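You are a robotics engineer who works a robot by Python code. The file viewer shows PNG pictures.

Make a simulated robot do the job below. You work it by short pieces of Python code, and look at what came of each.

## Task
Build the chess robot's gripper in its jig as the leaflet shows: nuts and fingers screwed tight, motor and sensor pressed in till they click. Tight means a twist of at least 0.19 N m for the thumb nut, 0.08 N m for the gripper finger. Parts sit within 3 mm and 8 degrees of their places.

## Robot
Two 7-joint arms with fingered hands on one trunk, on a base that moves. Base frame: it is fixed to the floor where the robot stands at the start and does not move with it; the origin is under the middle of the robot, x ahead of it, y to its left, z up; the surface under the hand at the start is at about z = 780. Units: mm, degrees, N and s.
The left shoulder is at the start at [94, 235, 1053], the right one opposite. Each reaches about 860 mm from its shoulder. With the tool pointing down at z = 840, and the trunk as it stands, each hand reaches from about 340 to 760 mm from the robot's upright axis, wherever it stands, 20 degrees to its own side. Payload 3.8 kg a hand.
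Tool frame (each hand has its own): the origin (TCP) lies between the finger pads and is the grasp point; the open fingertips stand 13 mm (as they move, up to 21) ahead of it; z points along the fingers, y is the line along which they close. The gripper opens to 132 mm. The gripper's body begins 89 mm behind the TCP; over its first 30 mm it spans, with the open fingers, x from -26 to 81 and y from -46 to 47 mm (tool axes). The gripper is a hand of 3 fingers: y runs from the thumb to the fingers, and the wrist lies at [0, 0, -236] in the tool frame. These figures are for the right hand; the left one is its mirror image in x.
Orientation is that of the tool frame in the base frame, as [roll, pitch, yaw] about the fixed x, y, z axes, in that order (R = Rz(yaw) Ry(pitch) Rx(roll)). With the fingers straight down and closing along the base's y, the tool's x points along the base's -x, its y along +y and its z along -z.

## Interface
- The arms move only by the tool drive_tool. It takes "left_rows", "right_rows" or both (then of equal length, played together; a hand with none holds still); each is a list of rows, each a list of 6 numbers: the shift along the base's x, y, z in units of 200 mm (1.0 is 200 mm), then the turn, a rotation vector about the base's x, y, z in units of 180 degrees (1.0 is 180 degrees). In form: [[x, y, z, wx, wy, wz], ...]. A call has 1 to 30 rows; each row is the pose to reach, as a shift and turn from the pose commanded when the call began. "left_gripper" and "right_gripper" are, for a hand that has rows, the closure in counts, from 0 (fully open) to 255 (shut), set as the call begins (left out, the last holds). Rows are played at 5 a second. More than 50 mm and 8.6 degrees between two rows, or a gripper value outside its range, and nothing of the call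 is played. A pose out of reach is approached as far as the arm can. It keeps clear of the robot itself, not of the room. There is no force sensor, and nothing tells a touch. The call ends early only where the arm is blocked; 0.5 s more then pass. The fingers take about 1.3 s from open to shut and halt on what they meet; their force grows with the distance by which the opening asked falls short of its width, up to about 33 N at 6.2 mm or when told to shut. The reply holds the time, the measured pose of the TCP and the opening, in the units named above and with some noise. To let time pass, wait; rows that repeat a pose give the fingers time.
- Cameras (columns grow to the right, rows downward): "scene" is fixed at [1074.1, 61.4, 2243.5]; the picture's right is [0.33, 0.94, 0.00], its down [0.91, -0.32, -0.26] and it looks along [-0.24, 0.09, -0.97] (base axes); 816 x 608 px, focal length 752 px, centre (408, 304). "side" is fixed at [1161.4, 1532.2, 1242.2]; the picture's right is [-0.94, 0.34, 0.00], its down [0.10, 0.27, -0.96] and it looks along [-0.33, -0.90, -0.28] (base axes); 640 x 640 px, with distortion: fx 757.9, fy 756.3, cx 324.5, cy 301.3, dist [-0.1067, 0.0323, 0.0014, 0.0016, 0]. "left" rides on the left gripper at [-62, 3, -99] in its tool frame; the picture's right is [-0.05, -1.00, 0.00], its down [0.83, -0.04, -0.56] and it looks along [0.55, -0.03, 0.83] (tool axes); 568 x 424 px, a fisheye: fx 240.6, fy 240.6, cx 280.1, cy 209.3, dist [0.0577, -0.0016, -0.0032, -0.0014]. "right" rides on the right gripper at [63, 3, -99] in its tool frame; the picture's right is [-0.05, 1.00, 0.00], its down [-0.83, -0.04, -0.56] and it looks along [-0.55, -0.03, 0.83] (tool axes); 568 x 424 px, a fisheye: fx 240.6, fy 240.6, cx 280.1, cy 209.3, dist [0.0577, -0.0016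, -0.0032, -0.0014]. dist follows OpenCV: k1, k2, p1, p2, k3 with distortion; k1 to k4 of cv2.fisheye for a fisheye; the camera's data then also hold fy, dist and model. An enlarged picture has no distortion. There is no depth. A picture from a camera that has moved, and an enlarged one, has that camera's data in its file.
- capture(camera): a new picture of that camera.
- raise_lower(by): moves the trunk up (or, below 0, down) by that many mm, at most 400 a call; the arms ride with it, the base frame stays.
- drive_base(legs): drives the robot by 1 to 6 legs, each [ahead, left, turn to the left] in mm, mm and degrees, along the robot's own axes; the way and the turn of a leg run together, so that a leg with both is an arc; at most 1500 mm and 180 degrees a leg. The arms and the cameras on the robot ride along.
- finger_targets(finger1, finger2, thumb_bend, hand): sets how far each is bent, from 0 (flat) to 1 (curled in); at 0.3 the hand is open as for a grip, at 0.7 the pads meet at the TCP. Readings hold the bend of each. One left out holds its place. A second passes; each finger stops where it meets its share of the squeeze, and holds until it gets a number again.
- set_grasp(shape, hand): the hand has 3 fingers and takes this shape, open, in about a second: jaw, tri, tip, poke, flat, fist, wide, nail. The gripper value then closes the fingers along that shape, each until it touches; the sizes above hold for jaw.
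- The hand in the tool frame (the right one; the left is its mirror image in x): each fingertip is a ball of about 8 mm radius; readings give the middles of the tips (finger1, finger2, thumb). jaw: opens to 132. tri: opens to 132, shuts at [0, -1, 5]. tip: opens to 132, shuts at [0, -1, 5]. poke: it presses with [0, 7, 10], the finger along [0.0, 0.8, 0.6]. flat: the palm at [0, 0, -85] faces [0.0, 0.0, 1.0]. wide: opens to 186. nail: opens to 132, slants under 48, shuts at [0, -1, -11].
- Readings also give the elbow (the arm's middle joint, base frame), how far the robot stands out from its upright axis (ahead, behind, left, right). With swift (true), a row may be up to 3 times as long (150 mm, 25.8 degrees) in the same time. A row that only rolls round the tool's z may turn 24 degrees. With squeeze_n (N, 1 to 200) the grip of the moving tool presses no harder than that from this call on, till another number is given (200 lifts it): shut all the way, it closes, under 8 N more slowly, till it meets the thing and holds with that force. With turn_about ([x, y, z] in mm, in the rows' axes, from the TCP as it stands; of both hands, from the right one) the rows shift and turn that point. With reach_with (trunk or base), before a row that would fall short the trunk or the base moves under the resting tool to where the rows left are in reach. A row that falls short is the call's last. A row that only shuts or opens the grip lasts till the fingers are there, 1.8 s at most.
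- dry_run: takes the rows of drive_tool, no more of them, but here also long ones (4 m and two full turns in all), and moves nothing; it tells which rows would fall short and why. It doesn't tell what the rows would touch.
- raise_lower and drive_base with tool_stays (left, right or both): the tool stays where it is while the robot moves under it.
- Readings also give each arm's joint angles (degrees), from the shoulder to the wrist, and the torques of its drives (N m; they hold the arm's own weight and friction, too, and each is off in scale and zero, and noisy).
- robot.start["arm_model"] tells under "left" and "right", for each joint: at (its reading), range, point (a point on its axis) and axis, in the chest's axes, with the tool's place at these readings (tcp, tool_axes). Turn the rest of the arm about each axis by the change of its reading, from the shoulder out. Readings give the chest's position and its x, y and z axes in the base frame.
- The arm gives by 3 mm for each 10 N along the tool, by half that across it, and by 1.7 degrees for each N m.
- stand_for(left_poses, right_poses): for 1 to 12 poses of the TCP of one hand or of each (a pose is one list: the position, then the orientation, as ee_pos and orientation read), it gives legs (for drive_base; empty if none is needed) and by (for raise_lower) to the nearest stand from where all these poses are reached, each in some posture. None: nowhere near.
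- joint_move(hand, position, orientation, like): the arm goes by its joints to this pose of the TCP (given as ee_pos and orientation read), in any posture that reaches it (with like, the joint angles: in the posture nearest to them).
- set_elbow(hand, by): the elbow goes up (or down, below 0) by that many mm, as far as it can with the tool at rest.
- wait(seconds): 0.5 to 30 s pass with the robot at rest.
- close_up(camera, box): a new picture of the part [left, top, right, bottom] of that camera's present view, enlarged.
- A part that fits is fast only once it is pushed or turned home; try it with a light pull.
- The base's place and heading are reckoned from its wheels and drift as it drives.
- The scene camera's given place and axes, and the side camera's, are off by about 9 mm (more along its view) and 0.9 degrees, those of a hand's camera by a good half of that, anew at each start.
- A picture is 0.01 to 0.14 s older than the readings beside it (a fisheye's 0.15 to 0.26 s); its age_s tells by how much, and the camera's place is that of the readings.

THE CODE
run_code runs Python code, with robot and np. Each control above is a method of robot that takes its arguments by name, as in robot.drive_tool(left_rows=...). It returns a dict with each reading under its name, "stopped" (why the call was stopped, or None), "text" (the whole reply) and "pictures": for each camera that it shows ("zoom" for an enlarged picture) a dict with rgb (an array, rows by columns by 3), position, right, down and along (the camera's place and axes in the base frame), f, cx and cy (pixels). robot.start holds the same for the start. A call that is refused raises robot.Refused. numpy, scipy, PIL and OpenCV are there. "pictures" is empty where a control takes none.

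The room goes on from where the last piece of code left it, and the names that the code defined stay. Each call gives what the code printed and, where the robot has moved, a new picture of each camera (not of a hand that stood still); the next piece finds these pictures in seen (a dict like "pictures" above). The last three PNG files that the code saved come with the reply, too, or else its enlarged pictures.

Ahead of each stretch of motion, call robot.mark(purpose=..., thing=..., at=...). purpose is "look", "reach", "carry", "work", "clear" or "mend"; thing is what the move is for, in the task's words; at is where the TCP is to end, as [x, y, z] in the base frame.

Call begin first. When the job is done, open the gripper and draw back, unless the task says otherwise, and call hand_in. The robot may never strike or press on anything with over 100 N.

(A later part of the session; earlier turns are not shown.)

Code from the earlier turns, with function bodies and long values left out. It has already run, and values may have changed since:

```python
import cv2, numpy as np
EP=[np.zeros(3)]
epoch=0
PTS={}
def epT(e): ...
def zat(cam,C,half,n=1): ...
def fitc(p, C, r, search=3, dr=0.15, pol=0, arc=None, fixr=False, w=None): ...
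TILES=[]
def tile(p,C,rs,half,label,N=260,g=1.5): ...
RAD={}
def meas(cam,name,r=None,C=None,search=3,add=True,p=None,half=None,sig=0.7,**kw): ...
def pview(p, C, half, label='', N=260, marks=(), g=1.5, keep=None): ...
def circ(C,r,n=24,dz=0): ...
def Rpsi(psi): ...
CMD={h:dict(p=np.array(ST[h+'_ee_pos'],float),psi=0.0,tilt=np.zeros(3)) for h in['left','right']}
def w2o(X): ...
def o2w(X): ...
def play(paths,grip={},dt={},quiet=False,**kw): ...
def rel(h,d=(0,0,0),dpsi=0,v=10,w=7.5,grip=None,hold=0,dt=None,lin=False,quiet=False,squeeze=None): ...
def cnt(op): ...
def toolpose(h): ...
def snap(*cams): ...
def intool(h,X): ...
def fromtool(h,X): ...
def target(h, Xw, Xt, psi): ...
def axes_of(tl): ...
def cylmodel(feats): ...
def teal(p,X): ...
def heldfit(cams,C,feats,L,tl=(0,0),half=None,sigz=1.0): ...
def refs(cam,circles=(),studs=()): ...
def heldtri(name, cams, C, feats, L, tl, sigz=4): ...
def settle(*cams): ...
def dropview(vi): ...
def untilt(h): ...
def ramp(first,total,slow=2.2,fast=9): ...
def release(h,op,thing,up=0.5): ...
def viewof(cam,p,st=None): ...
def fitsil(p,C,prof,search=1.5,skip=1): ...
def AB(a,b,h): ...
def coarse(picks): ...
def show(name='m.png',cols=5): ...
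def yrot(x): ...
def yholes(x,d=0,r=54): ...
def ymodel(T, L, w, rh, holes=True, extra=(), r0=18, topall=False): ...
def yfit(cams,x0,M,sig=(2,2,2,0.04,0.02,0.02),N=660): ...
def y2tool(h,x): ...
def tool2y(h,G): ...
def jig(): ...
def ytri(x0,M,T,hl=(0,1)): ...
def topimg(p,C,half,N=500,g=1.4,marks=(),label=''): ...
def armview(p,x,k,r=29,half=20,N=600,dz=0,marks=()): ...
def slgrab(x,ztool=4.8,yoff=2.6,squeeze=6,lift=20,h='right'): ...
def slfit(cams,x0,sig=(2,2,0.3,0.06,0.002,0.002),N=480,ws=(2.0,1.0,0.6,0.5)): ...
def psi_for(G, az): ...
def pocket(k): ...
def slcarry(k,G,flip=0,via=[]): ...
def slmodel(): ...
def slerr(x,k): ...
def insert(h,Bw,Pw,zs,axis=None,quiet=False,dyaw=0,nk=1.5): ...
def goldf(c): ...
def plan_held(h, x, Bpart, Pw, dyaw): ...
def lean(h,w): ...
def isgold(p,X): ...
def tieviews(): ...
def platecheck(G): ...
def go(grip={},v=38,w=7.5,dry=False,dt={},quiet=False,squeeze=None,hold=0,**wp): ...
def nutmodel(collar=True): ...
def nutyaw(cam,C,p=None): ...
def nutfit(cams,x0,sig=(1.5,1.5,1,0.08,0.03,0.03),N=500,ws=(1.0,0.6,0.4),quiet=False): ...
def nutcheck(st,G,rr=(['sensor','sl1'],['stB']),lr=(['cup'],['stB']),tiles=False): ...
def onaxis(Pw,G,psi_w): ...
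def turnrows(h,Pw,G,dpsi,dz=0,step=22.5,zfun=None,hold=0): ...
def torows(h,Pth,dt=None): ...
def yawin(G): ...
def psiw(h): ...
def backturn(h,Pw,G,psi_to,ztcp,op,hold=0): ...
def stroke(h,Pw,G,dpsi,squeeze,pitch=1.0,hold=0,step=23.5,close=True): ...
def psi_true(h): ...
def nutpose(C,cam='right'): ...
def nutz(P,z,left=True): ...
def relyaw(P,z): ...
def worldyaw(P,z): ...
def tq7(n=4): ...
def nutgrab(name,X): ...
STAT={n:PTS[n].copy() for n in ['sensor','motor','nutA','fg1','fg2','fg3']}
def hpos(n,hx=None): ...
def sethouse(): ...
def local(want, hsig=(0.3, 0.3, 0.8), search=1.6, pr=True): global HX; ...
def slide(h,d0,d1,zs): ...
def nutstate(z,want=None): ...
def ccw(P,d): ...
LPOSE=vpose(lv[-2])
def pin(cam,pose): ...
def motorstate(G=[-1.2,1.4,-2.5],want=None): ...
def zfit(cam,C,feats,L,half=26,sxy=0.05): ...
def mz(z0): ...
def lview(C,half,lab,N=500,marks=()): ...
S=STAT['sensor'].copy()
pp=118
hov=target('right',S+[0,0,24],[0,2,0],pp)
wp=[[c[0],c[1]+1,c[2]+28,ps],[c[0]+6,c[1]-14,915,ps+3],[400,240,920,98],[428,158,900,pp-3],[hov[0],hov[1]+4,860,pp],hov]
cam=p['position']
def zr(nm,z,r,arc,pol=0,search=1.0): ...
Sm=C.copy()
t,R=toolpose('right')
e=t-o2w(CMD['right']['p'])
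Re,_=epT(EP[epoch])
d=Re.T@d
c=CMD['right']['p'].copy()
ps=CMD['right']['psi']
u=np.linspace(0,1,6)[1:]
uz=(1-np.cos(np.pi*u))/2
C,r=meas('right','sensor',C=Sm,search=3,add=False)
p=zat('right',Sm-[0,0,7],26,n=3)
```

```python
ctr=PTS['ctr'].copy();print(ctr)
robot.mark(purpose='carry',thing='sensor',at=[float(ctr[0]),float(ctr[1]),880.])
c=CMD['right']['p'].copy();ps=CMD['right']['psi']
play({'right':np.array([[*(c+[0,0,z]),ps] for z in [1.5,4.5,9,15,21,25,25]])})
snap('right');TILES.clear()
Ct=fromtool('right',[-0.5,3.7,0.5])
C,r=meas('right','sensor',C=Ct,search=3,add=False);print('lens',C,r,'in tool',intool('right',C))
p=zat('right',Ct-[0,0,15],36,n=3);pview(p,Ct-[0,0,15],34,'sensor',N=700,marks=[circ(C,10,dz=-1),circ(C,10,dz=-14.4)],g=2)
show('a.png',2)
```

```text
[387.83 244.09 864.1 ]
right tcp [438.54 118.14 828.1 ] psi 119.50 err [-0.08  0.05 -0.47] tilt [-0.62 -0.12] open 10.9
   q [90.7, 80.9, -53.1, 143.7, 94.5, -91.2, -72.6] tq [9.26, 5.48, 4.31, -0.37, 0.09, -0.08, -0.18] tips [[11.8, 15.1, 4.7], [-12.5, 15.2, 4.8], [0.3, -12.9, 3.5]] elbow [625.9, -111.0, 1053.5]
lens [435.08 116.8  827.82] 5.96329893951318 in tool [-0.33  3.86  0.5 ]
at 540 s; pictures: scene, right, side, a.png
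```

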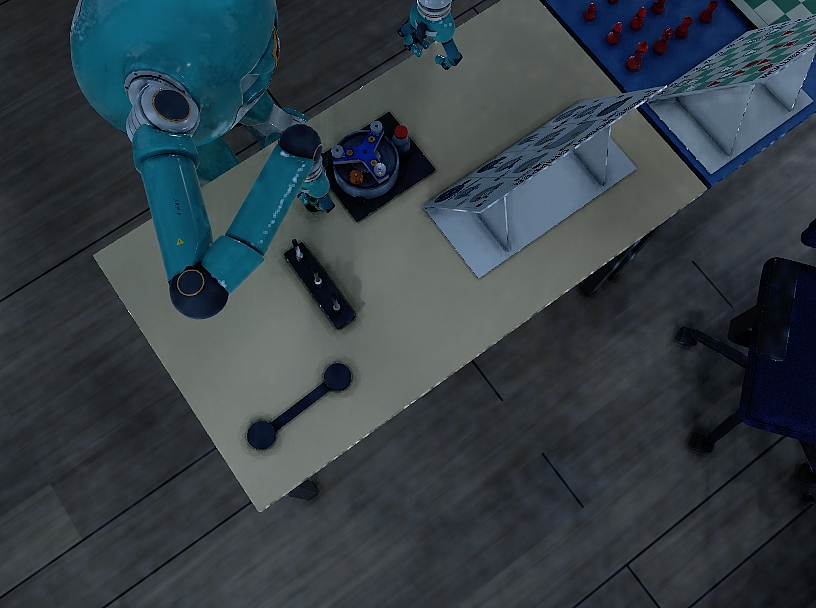

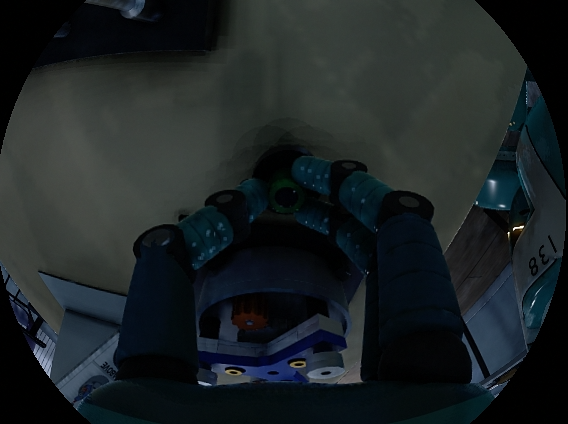

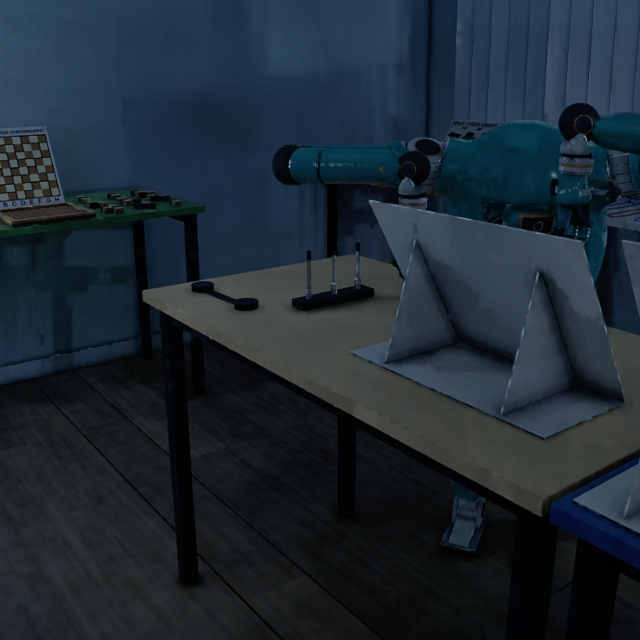

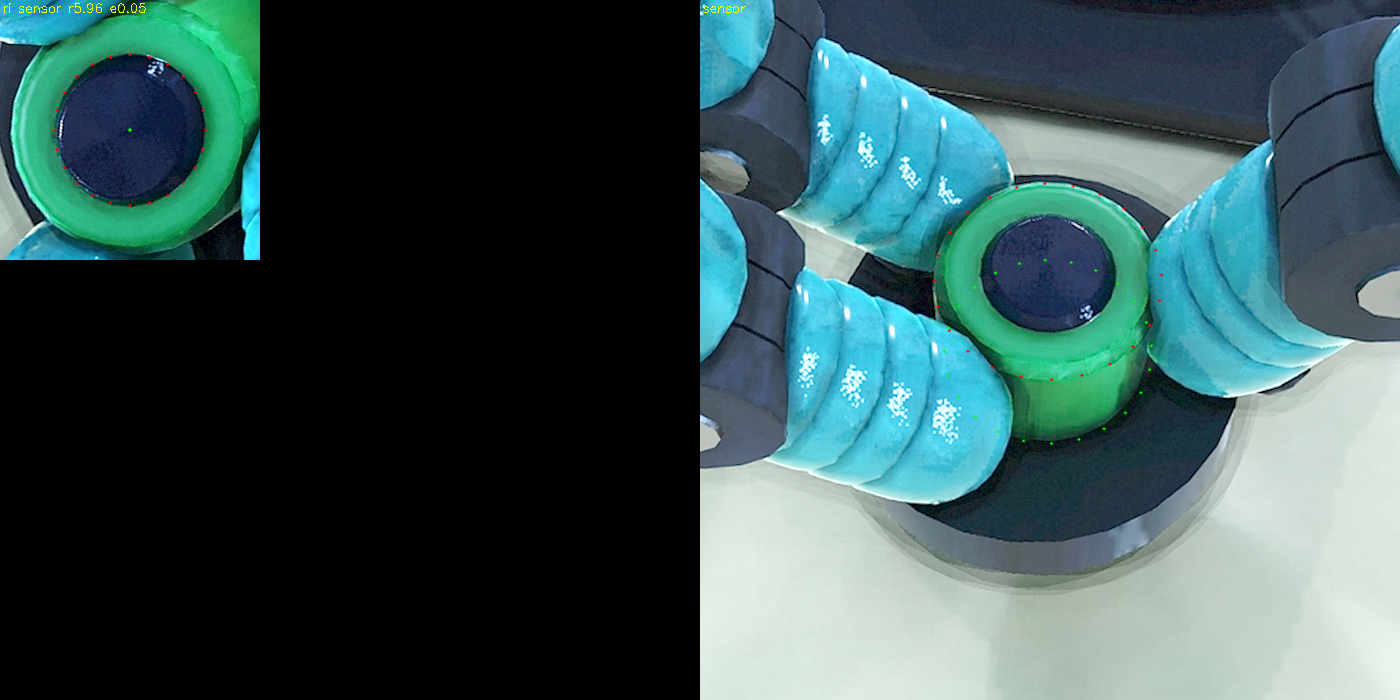

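```python
TILES.clear();snap('right','scene','left')
p=zat('right',Ct-[0,0,15],36,n=4);cam=p['position']
pview(p,Ct-[0,0,15],34,'disc: red carried, green on table',N=700,marks=[circ(C,20,48,dz=-14.4),circ([Sm[0],Sm[1],788.5],20,48)],g=2)
q=zat('scene',Ct-[0,0,20],40,n=4);pview(q,Ct-[0,0,20],45,'scene',N=700,marks=[circ(C,20,48,dz=-14.4),circ([Sm[0],Sm[1],788.5],20,48)],g=2)
pin('left',LPOSE);q=zat('left',Ct-[0,0,20],40,n=4);pview(q,Ct-[0,0,20],60,'left',N=700,marks=[circ(C,20,48,dz=-14.4),circ([Sm[0],Sm[1],788.5],20,48)],g=2)
show('a.png',2)
```

```text
at 540 s; pictures: a.png
```

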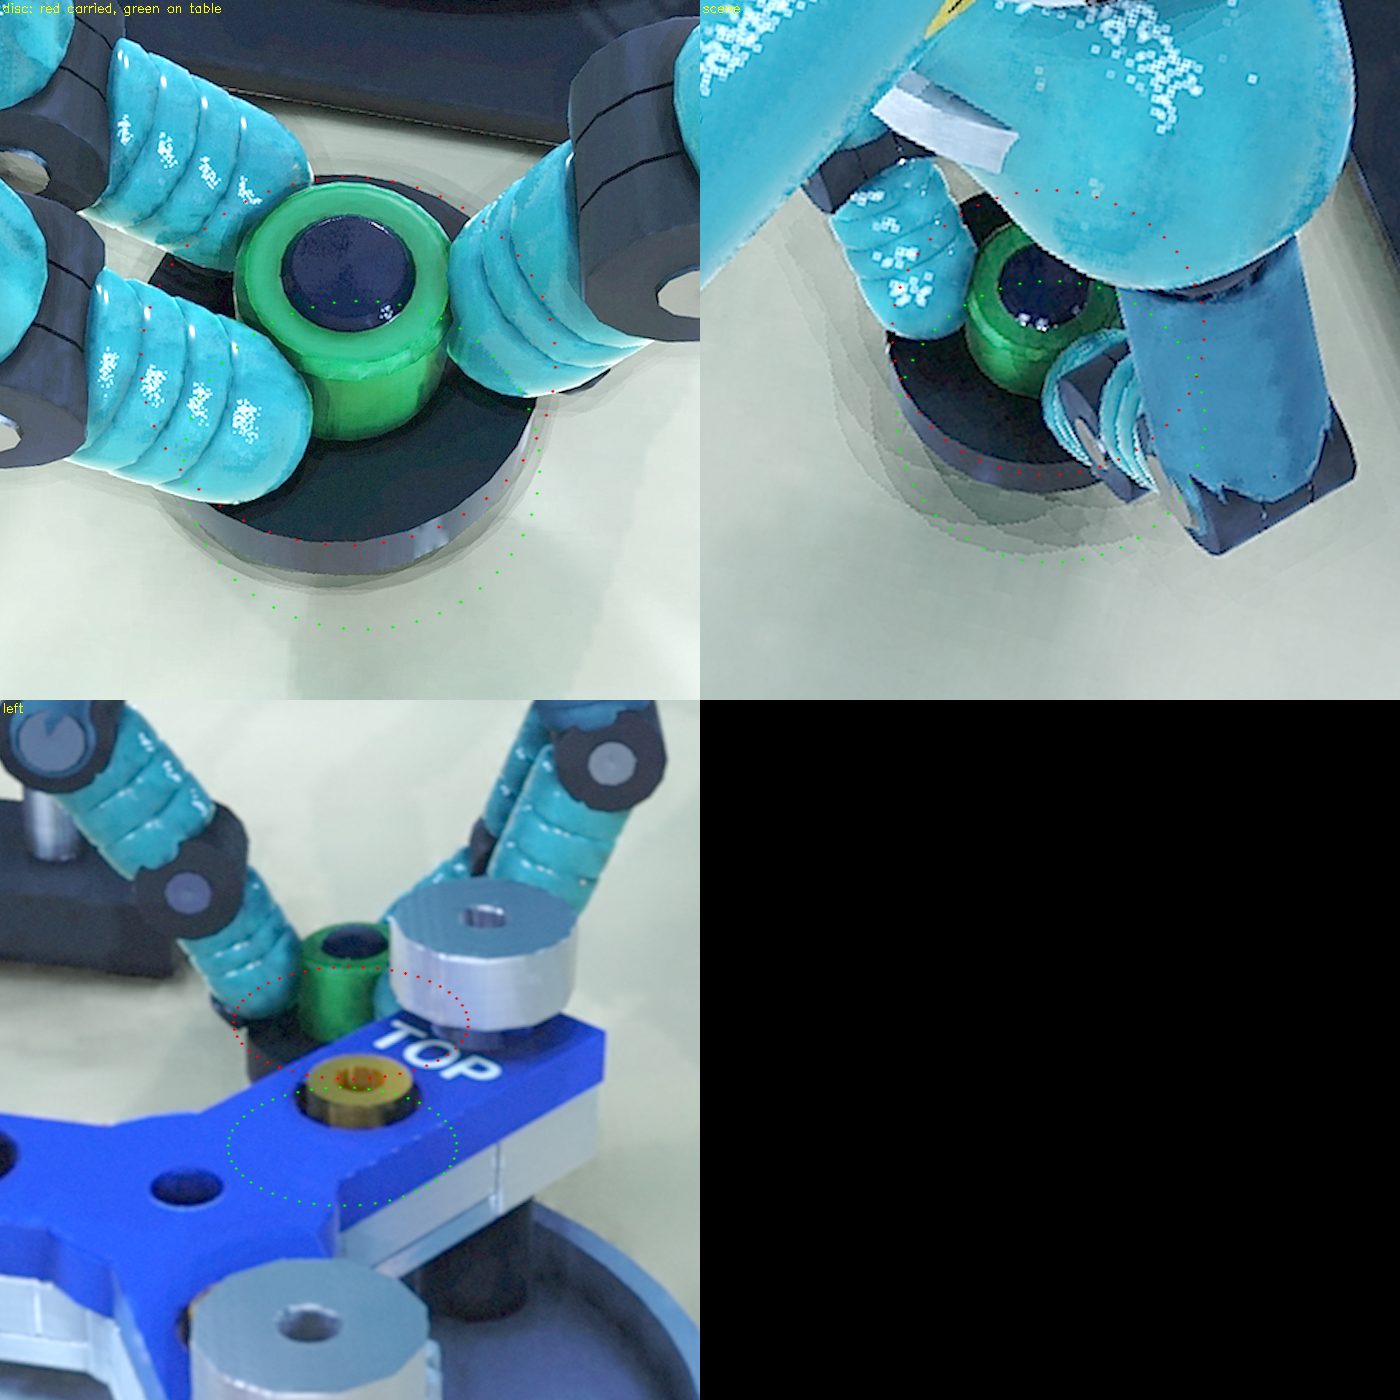

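```python
robot.mark(purpose='mend',thing='sensor',at=[438.5,118.1,805.])
c=CMD['right']['p'].copy();ps=CMD['right']['psi']
d=w2o(o2w(c)+[1.5,0.8,0])-c
play({'right':np.array([[*(c+d*min(1,z/15)-[0,0,z]),ps] for z in [3,10,17,22,24.3,25]])},quiet=True)
c=CMD['right']['p'].copy()
play({'right':np.array([[*(c+[0,0,z]),ps] for z in [0,0.8,1.6,1.6]])},{'right':cnt(28)})
snap('right');TILES.clear()
C,r=meas('right','sensor',C=Sm,search=3,add=False);print('lens',C,r,'in tool',intool('right',C),'tcp',toolpose('right')[0])
p=zat('right',Sm-[0,0,7],30,n=3);pview(p,Sm-[0,0,7],30,'sensor',N=800,marks=[circ(C,10,dz=-1),circ(C,10,dz=-14.4),circ(C,20,48,dz=-14.4)],g=2)
show('a.png',2)
```

```text
right tcp [438.42 120.35 805.6 ] psi 119.50 err [-1.75  1.39  0.43] tilt [-0.53 -0.07] open 26.4
   q [87.5, 80.1, -55.0, 143.5, 89.7, -89.7, -73.0] tq [9.47, 6.35, 4.41, 0.33, 0.19, -0.06, -0.12] tips [[12.1, 21.9, 5.0], [-11.6, 22.7, 5.2], [0.2, -23.5, 4.6]] elbow [624.7, -111.6, 1044.1]
lens [436.32 117.79 802.9 ] 5.963708101991728 in tool [-0.43  3.78  2.14] tcp [439.89 119.16 805.01]
at 543 s; pictures: scene, right, side, a.png
```

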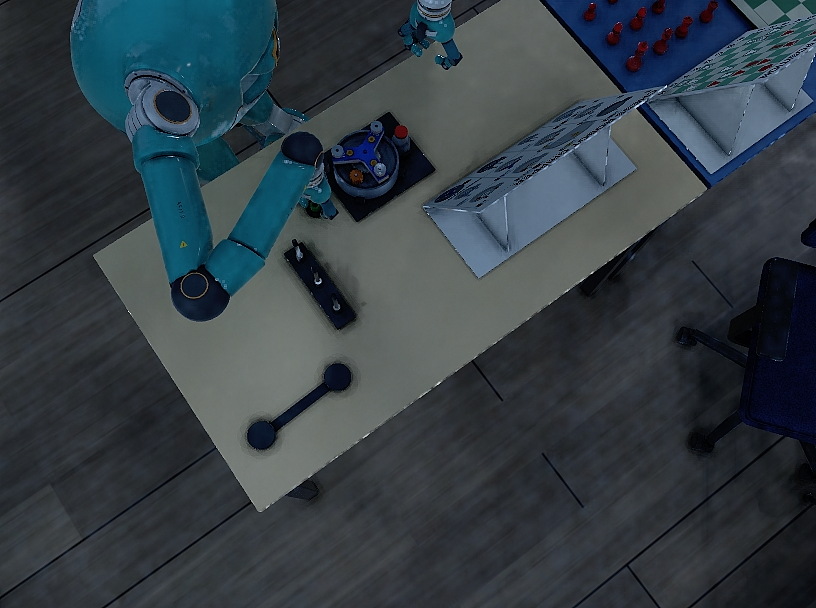

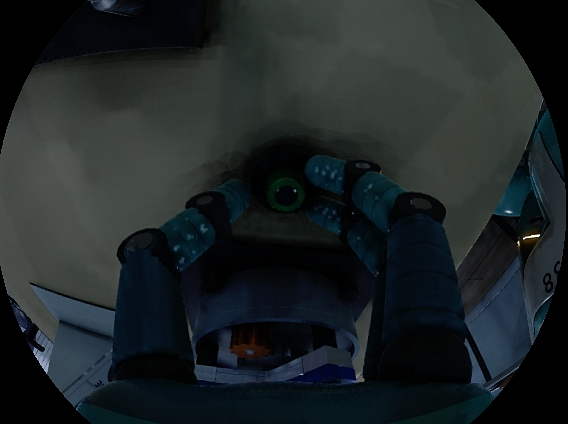

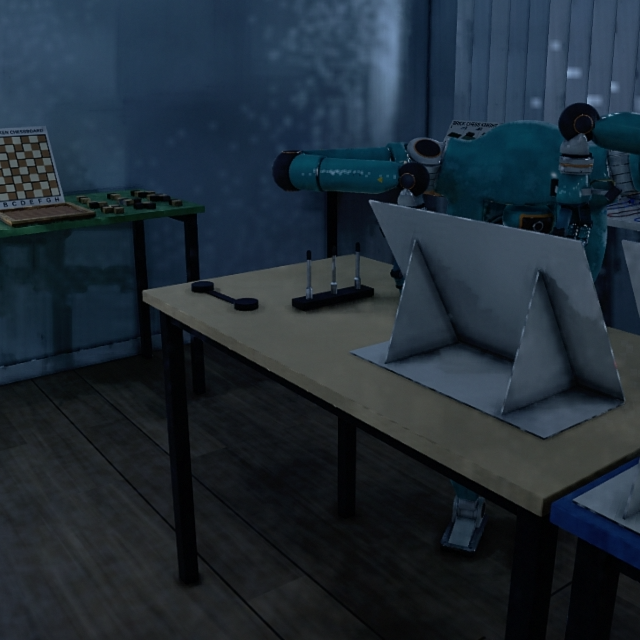

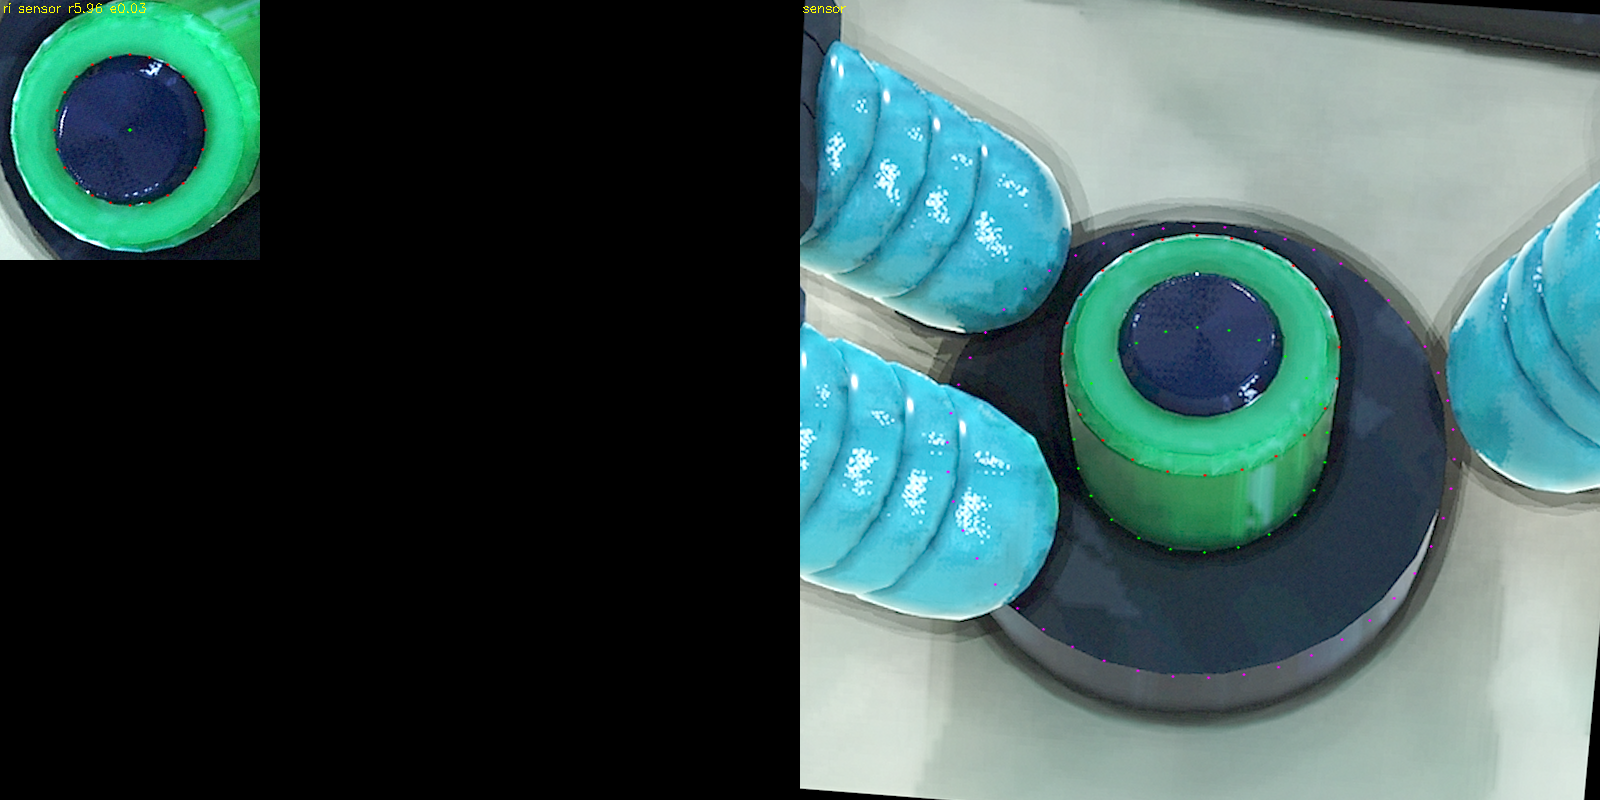

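```python
Sm=C.copy()
rel('right',[0,0,0],grip=255,squeeze=8,hold=2)
snap('right');TILES.clear()
C,r=meas('right','sensor',C=Sm,search=3,add=False);print('lens',C,r,'in tool',intool('right',C),'tcp',toolpose('right')[0])
p=zat('right',Sm-[0,0,7],30,n=3);pview(p,Sm-[0,0,7],30,'closed',N=800,marks=[circ(C,10,dz=-1),circ(C,10,dz=-14.4),circ(C,20,48,dz=-14.4)],g=2)
G=intool('right',C)
if abs(G[0])<2 and abs(G[1]-3.3)<2 and abs(r-5.96)<0.1:
    robot.mark(purpose='carry',thing='sensor',at=[float(ctr[0]),float(ctr[1]),880.])
    c=CMD['right']['p'].copy();ps=CMD['right']['psi']
    play({'right':np.array([[*(c+[0,0,z]),ps] for z in [1.5,4,8,13,17,18,18]])})
    snap('right');Ct=fromtool('right',G)
    C,r=meas('right','sensor',C=Ct,search=3,add=False);print('lens',C,r,'in tool',intool('right',C))
    p=zat('right',Ct-[0,0,12],34,n=3);pview(p,Ct-[0,0,12],32,'lifted',N=800,marks=[circ(C,10,dz=-1),circ(C,10,dz=-14.4),circ(Sm,20,48,dz=-14.4)],g=2)
TILES[:]=[t for t in TILES if t.shape[0]>300]
show('a.png',2)
```

```text
right tcp [438.32 120.25 805.5 ] psi 119.50 err [-1.85  1.29  0.33] tilt [-0.57 -0.21] open 11.6
   q [87.5, 80.1, -55.0, 143.5, 89.7, -89.7, -73.0] tq [8.87, 5.97, 4.66, 0.36, 0.11, -0.04, -0.14] tips [[11.9, 13.7, 5.1], [-11.6, 13.5, 4.0], [-0.3, -13.7, 3.8]] elbow [624.7, -111.6, 1044.1]
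lens [437.03 118.27 802.9 ] 5.957768717668793 in tool [-0.55  2.88  2.11] tcp [439.87 119.12 804.98]
right tcp [439.18 119.22 823.6 ] psi 119.50 err [-0.95  0.29  0.43] tilt [-0.53 -0.07] open 11.5
   q [89.6, 80.8, -53.2, 143.6, 93.3, -90.9, -73.0] tq [9.81, 6.22, 4.48, -0.03, 0.2, -0.13, -0.18] tips [[11.9, 13.7, 5.1], [-11.6, 13.5, 4.0], [-0.3, -13.7, 3.8]] elbow [624.8, -111.6, 1052.8]
lens [436.85 117.74 820.96] 5.933120228442471 in tool [-0.46  2.83  2.11]
at 547 s; pictures: scene, right, side, a.png
```

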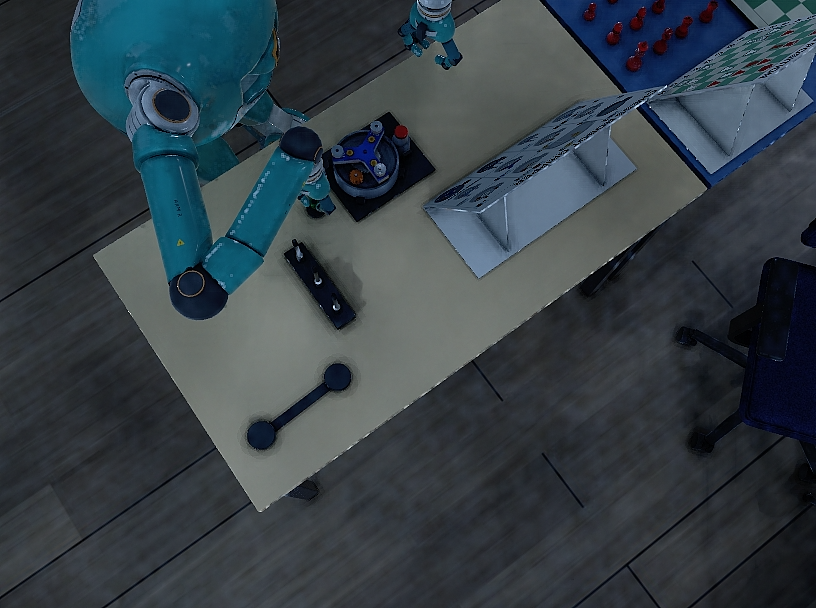

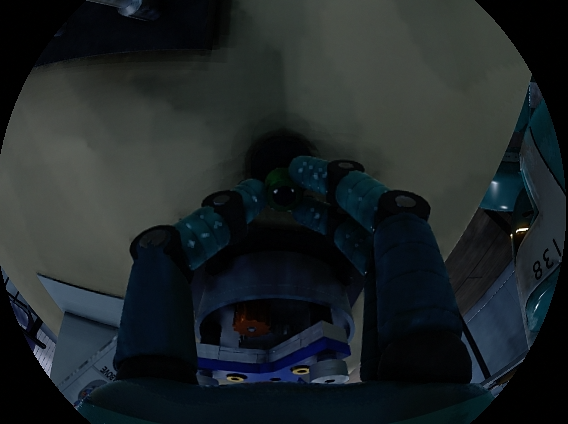

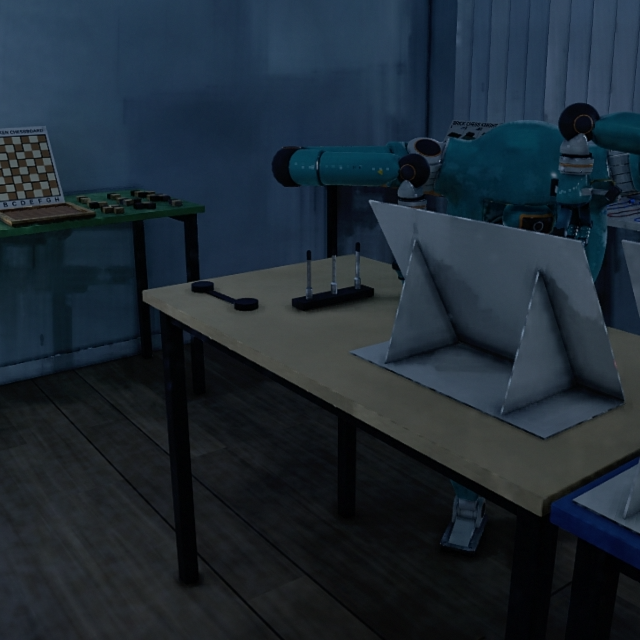

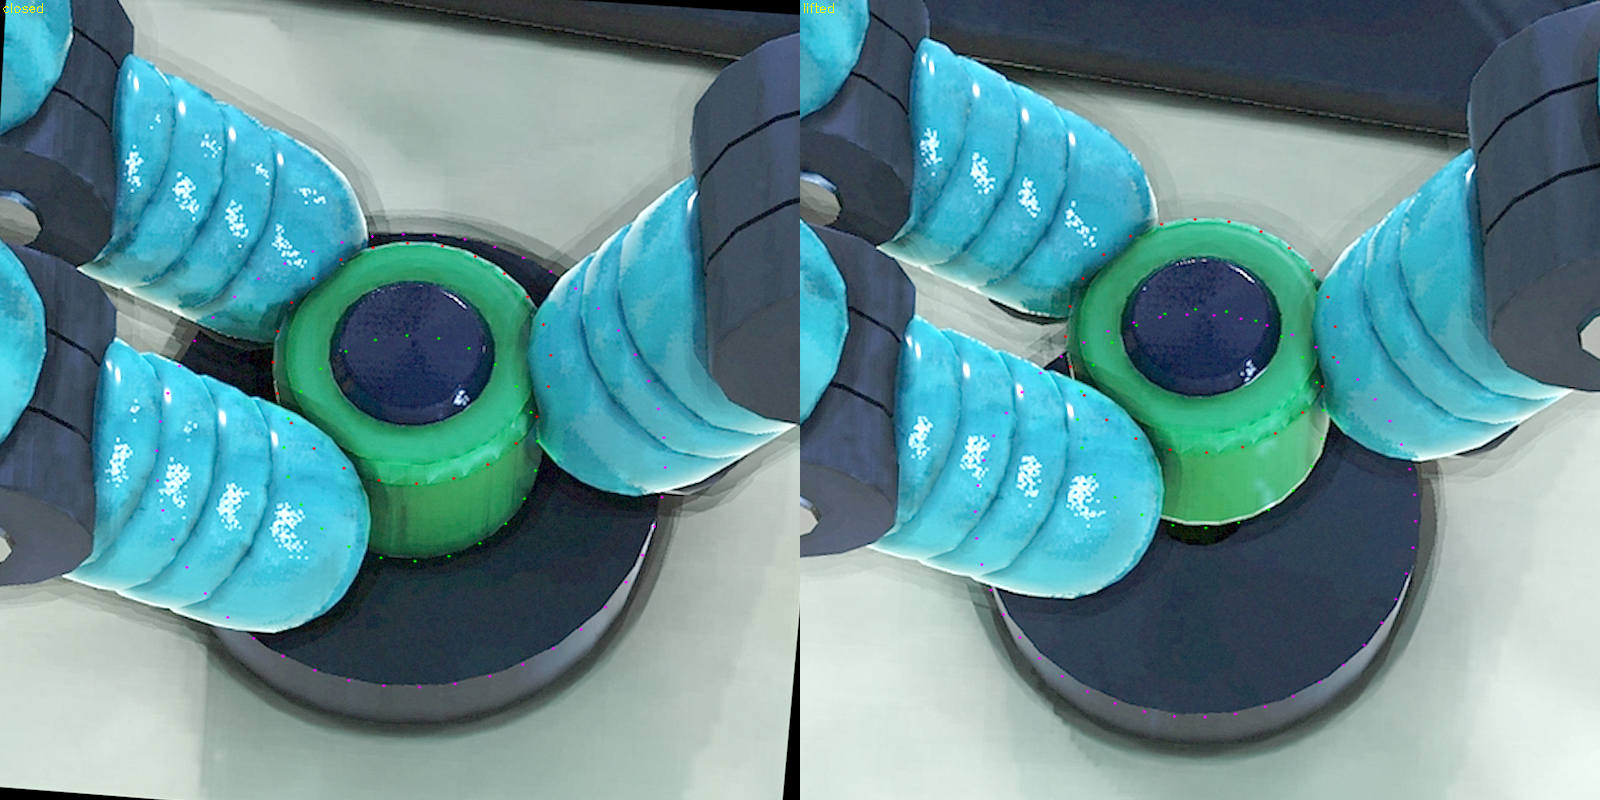

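```python
GS=np.array([-0.5,2.85,2.1]);c=o2w(CMD['right']['p'])
hov=target('right',ctr+[0,0,26.4],GS,164)
wp=[[c[0]-1,c[1]+4,c[2]+40,122],[428,150,905,135],[400,215,914,158],[hov[0]+1,hov[1]-2,903,164],hov]
go(right=wp,dry=True,w=8.3)
go(right=wp,w=8.3,v=32,hold=4)
snap('right','left','scene');TILES.clear()
for cam,ns in [('right',['nA','nB','nC','sl0','sl1','sl2','pinseat']),('left',['nA','nB','nC','sl0','sl1','sl2','ctr'])]:
  for n in ns:
    try:
        X=PTS[n];p=zat(cam,X,22);tile(p,X,[RAD[n][0]],20,cam+n)
    except Exception as e: print(cam,n,e)
show('a.png',7)
```

```text
10 rows; every row is in reach
right tcp [387.47 245.21 892.2 ] psi 166.00 err [-1.57 -1.53 -0.4 ] tilt [-0.24 -0.56] open 11.3
   q [112.3, 56.2, -61.2, 121.3, 100.0, -98.7, -112.5] tq [13.63, 4.46, 5.47, -0.5, -0.03, -0.06, -0.19] tips [[11.3, 12.6, 5.0], [-11.6, 13.5, 4.0], [-0.3, -13.7, 3.8]] elbow [591.9, 47.4, 1077.3]
at 549 s; pictures: scene, right, side, a.png
```

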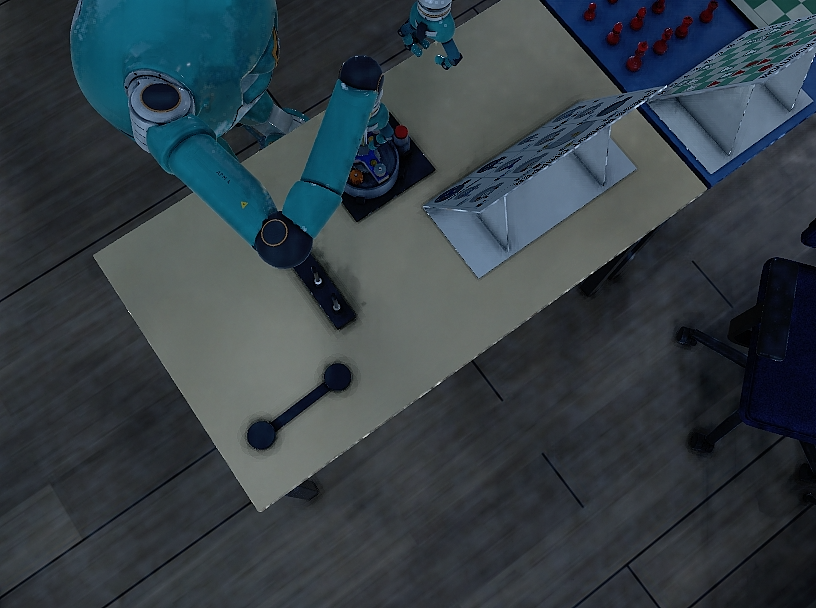

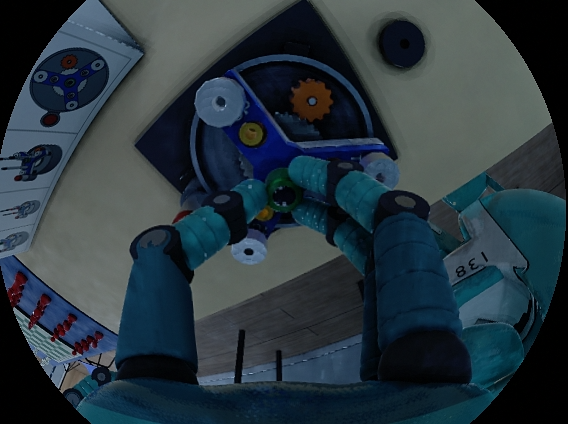

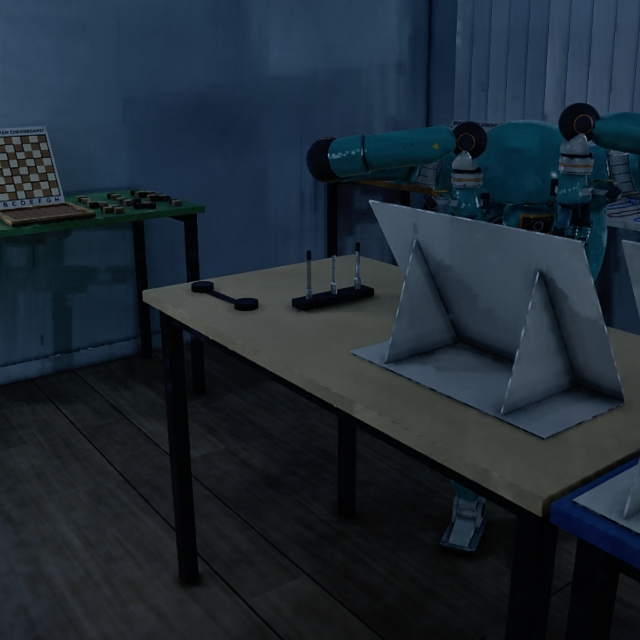

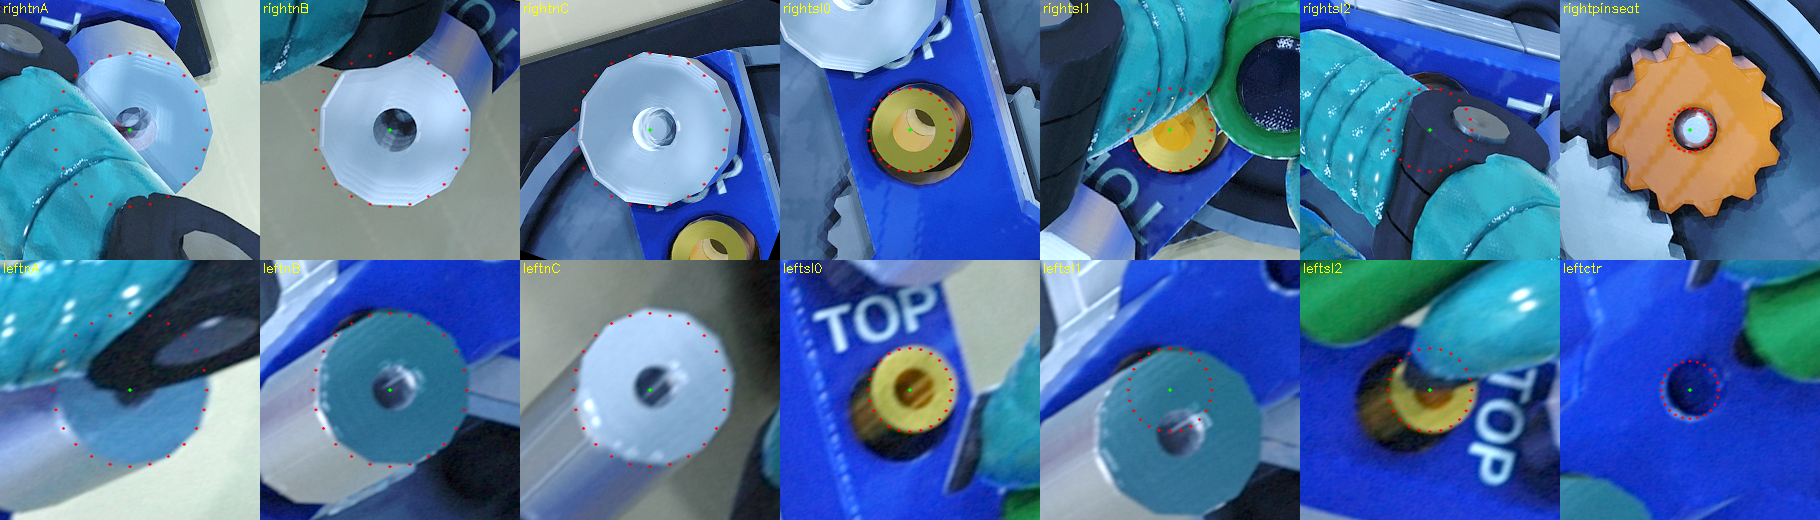

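```python
TILES.clear()
local({'right':['nB','nC','sl0','pinseat'],'left':['nB','nC','sl0','ctr']},search=1.6);TILES.clear()
Ct=fromtool('right',GS)
SF=[('ring',5.95,0,180,180,-1),('ring',10,1.0,180,75,0),('ring',9.9,14.4,0,70,0),('side',10,3,13,0)]
x,B=heldfit(['right','left'],Ct,SF,14.4,half=18)
print('in tool',intool('right',x[:3]),'B-ctr',B-PTS['ctr'],'arm err',toolpose('right')[0]-o2w(CMD['right']['p']))
a=axes_of(x[3:])[2]
p=zat('left',B-[0,0,3],18,n=4);pview(p,B-[0,0,3],18,'left',N=800,marks=[circ(B-6*a,4),circ(PTS['ctr'],4.5)],g=2)
show('a.png',3)
```

```text
housing [-0.1  -0.13 -0.84] off: [] median 0.08
top [386.38 243.55 889.32] bottom [389.55 245.32 875.38] tilt deg [-13.04  -7.29] sd [0.05 0.06 0.06] [0.43 0.62]
in tool [-1.29  3.85  3.22] B-ctr [ 1.69  1.38 11.28] arm err [-0.4   0.24 -0.11]
at 549 s; pictures: a.png
```

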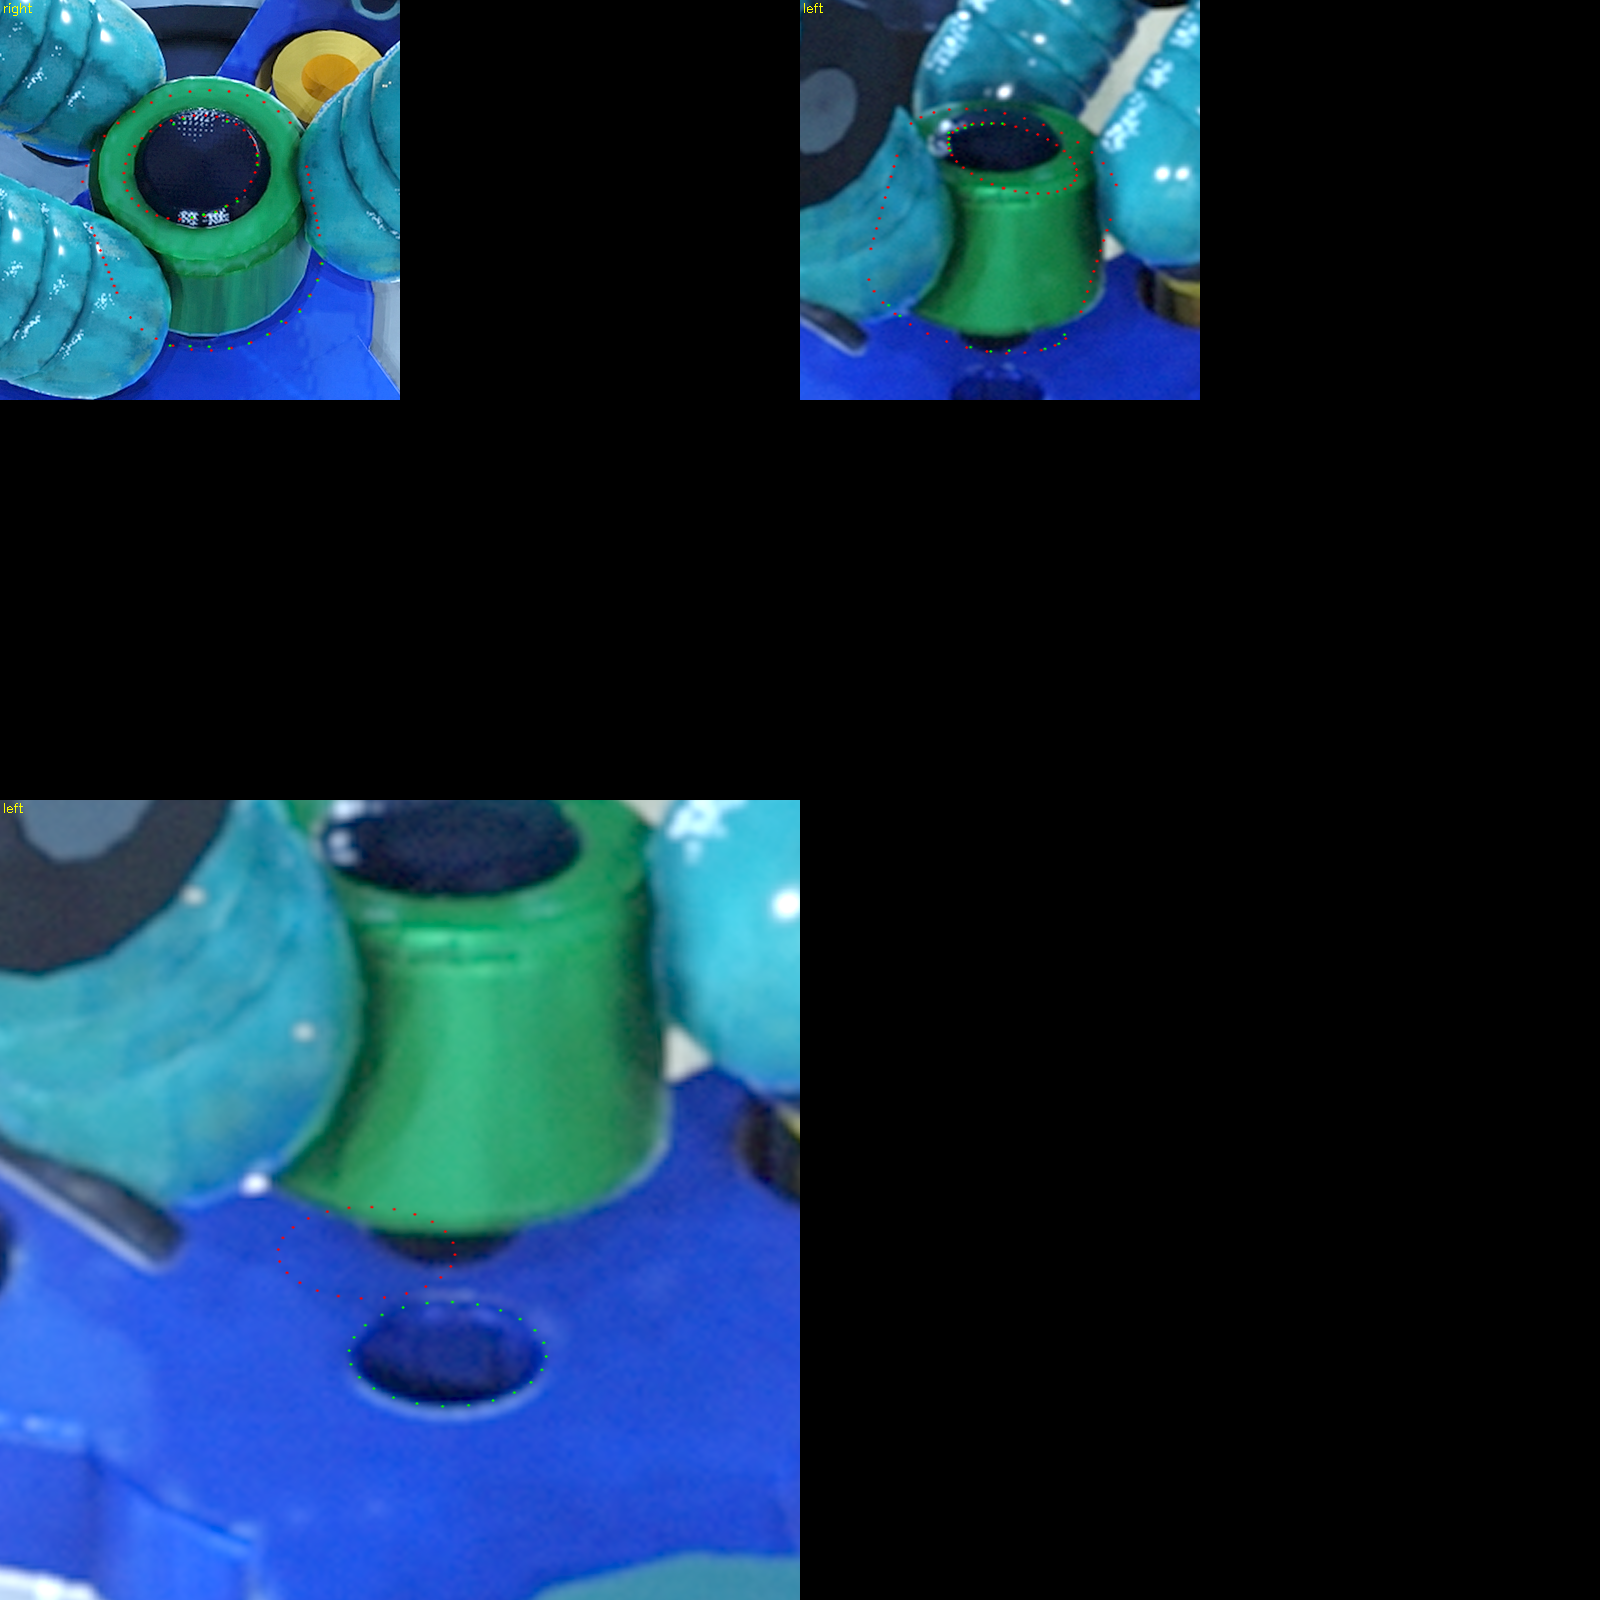

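```python
TILES.clear()
def tri2(C0,r,kws,lab,search=1.5):
    rays=[]
    for cam,kw in kws.items():
        p=zat(cam,C0,r+8,n=3);C2,r2,e=fitc(p,C0,r,search,**kw);tile(p,C2,[r2],r*1.4+2,'%s %s r%.2f e%.2f'%(lab,cam,r2,e),N=330,g=1.8);rays.append((p['position'],(C2-p['position'])/np.linalg.norm(C2-p['position'])))
    A=sum(np.eye(3)-np.outer(d,d) for o,d in rays);b=sum((np.eye(3)-np.outer(d,d))@o for o,d in rays);X=np.linalg.solve(A,b)
    print(lab,X,'miss %.2f'%max(np.linalg.norm(np.cross(X-o,d)) for o,d in rays));return X
T=tri2(Ct,5.95,{'right':dict(pol=-1,dr=0.03),'left':dict(pol=-1,dr=0.03)},'lens')
F=tri2(T-[0,0,14.4],9.9,{'right':dict(arc=(20,45),fixr=True),'left':dict(arc=(10,55),fixr=True,pol=1)},'foot')
print('T-ctr',T-PTS['ctr'],'F-ctr',F-PTS['ctr'],'in tool',intool('right',T),intool('right',F))
a=(T-F)/np.linalg.norm(T-F)
p=zat('left',F-[0,0,3],18,n=4);pview(p,F-[0,0,3],14,'left',N=660,marks=[circ(F-6*a,4),circ(PTS['ctr'],4.5),circ(F,9.9,48),circ(F-7*a,4)],g=2)
show('a.png',3)
```

```text
lens [387.55 244.26 890.85] miss 0.06
foot [387.41 244.47 876.76] miss 0.30
T-ctr [-0.31  0.33 26.75] F-ctr [-0.45  0.53 12.66] in tool [-0.36  2.85  1.67] [-0.52  2.54 15.76]
at 549 s; pictures: a.png
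```

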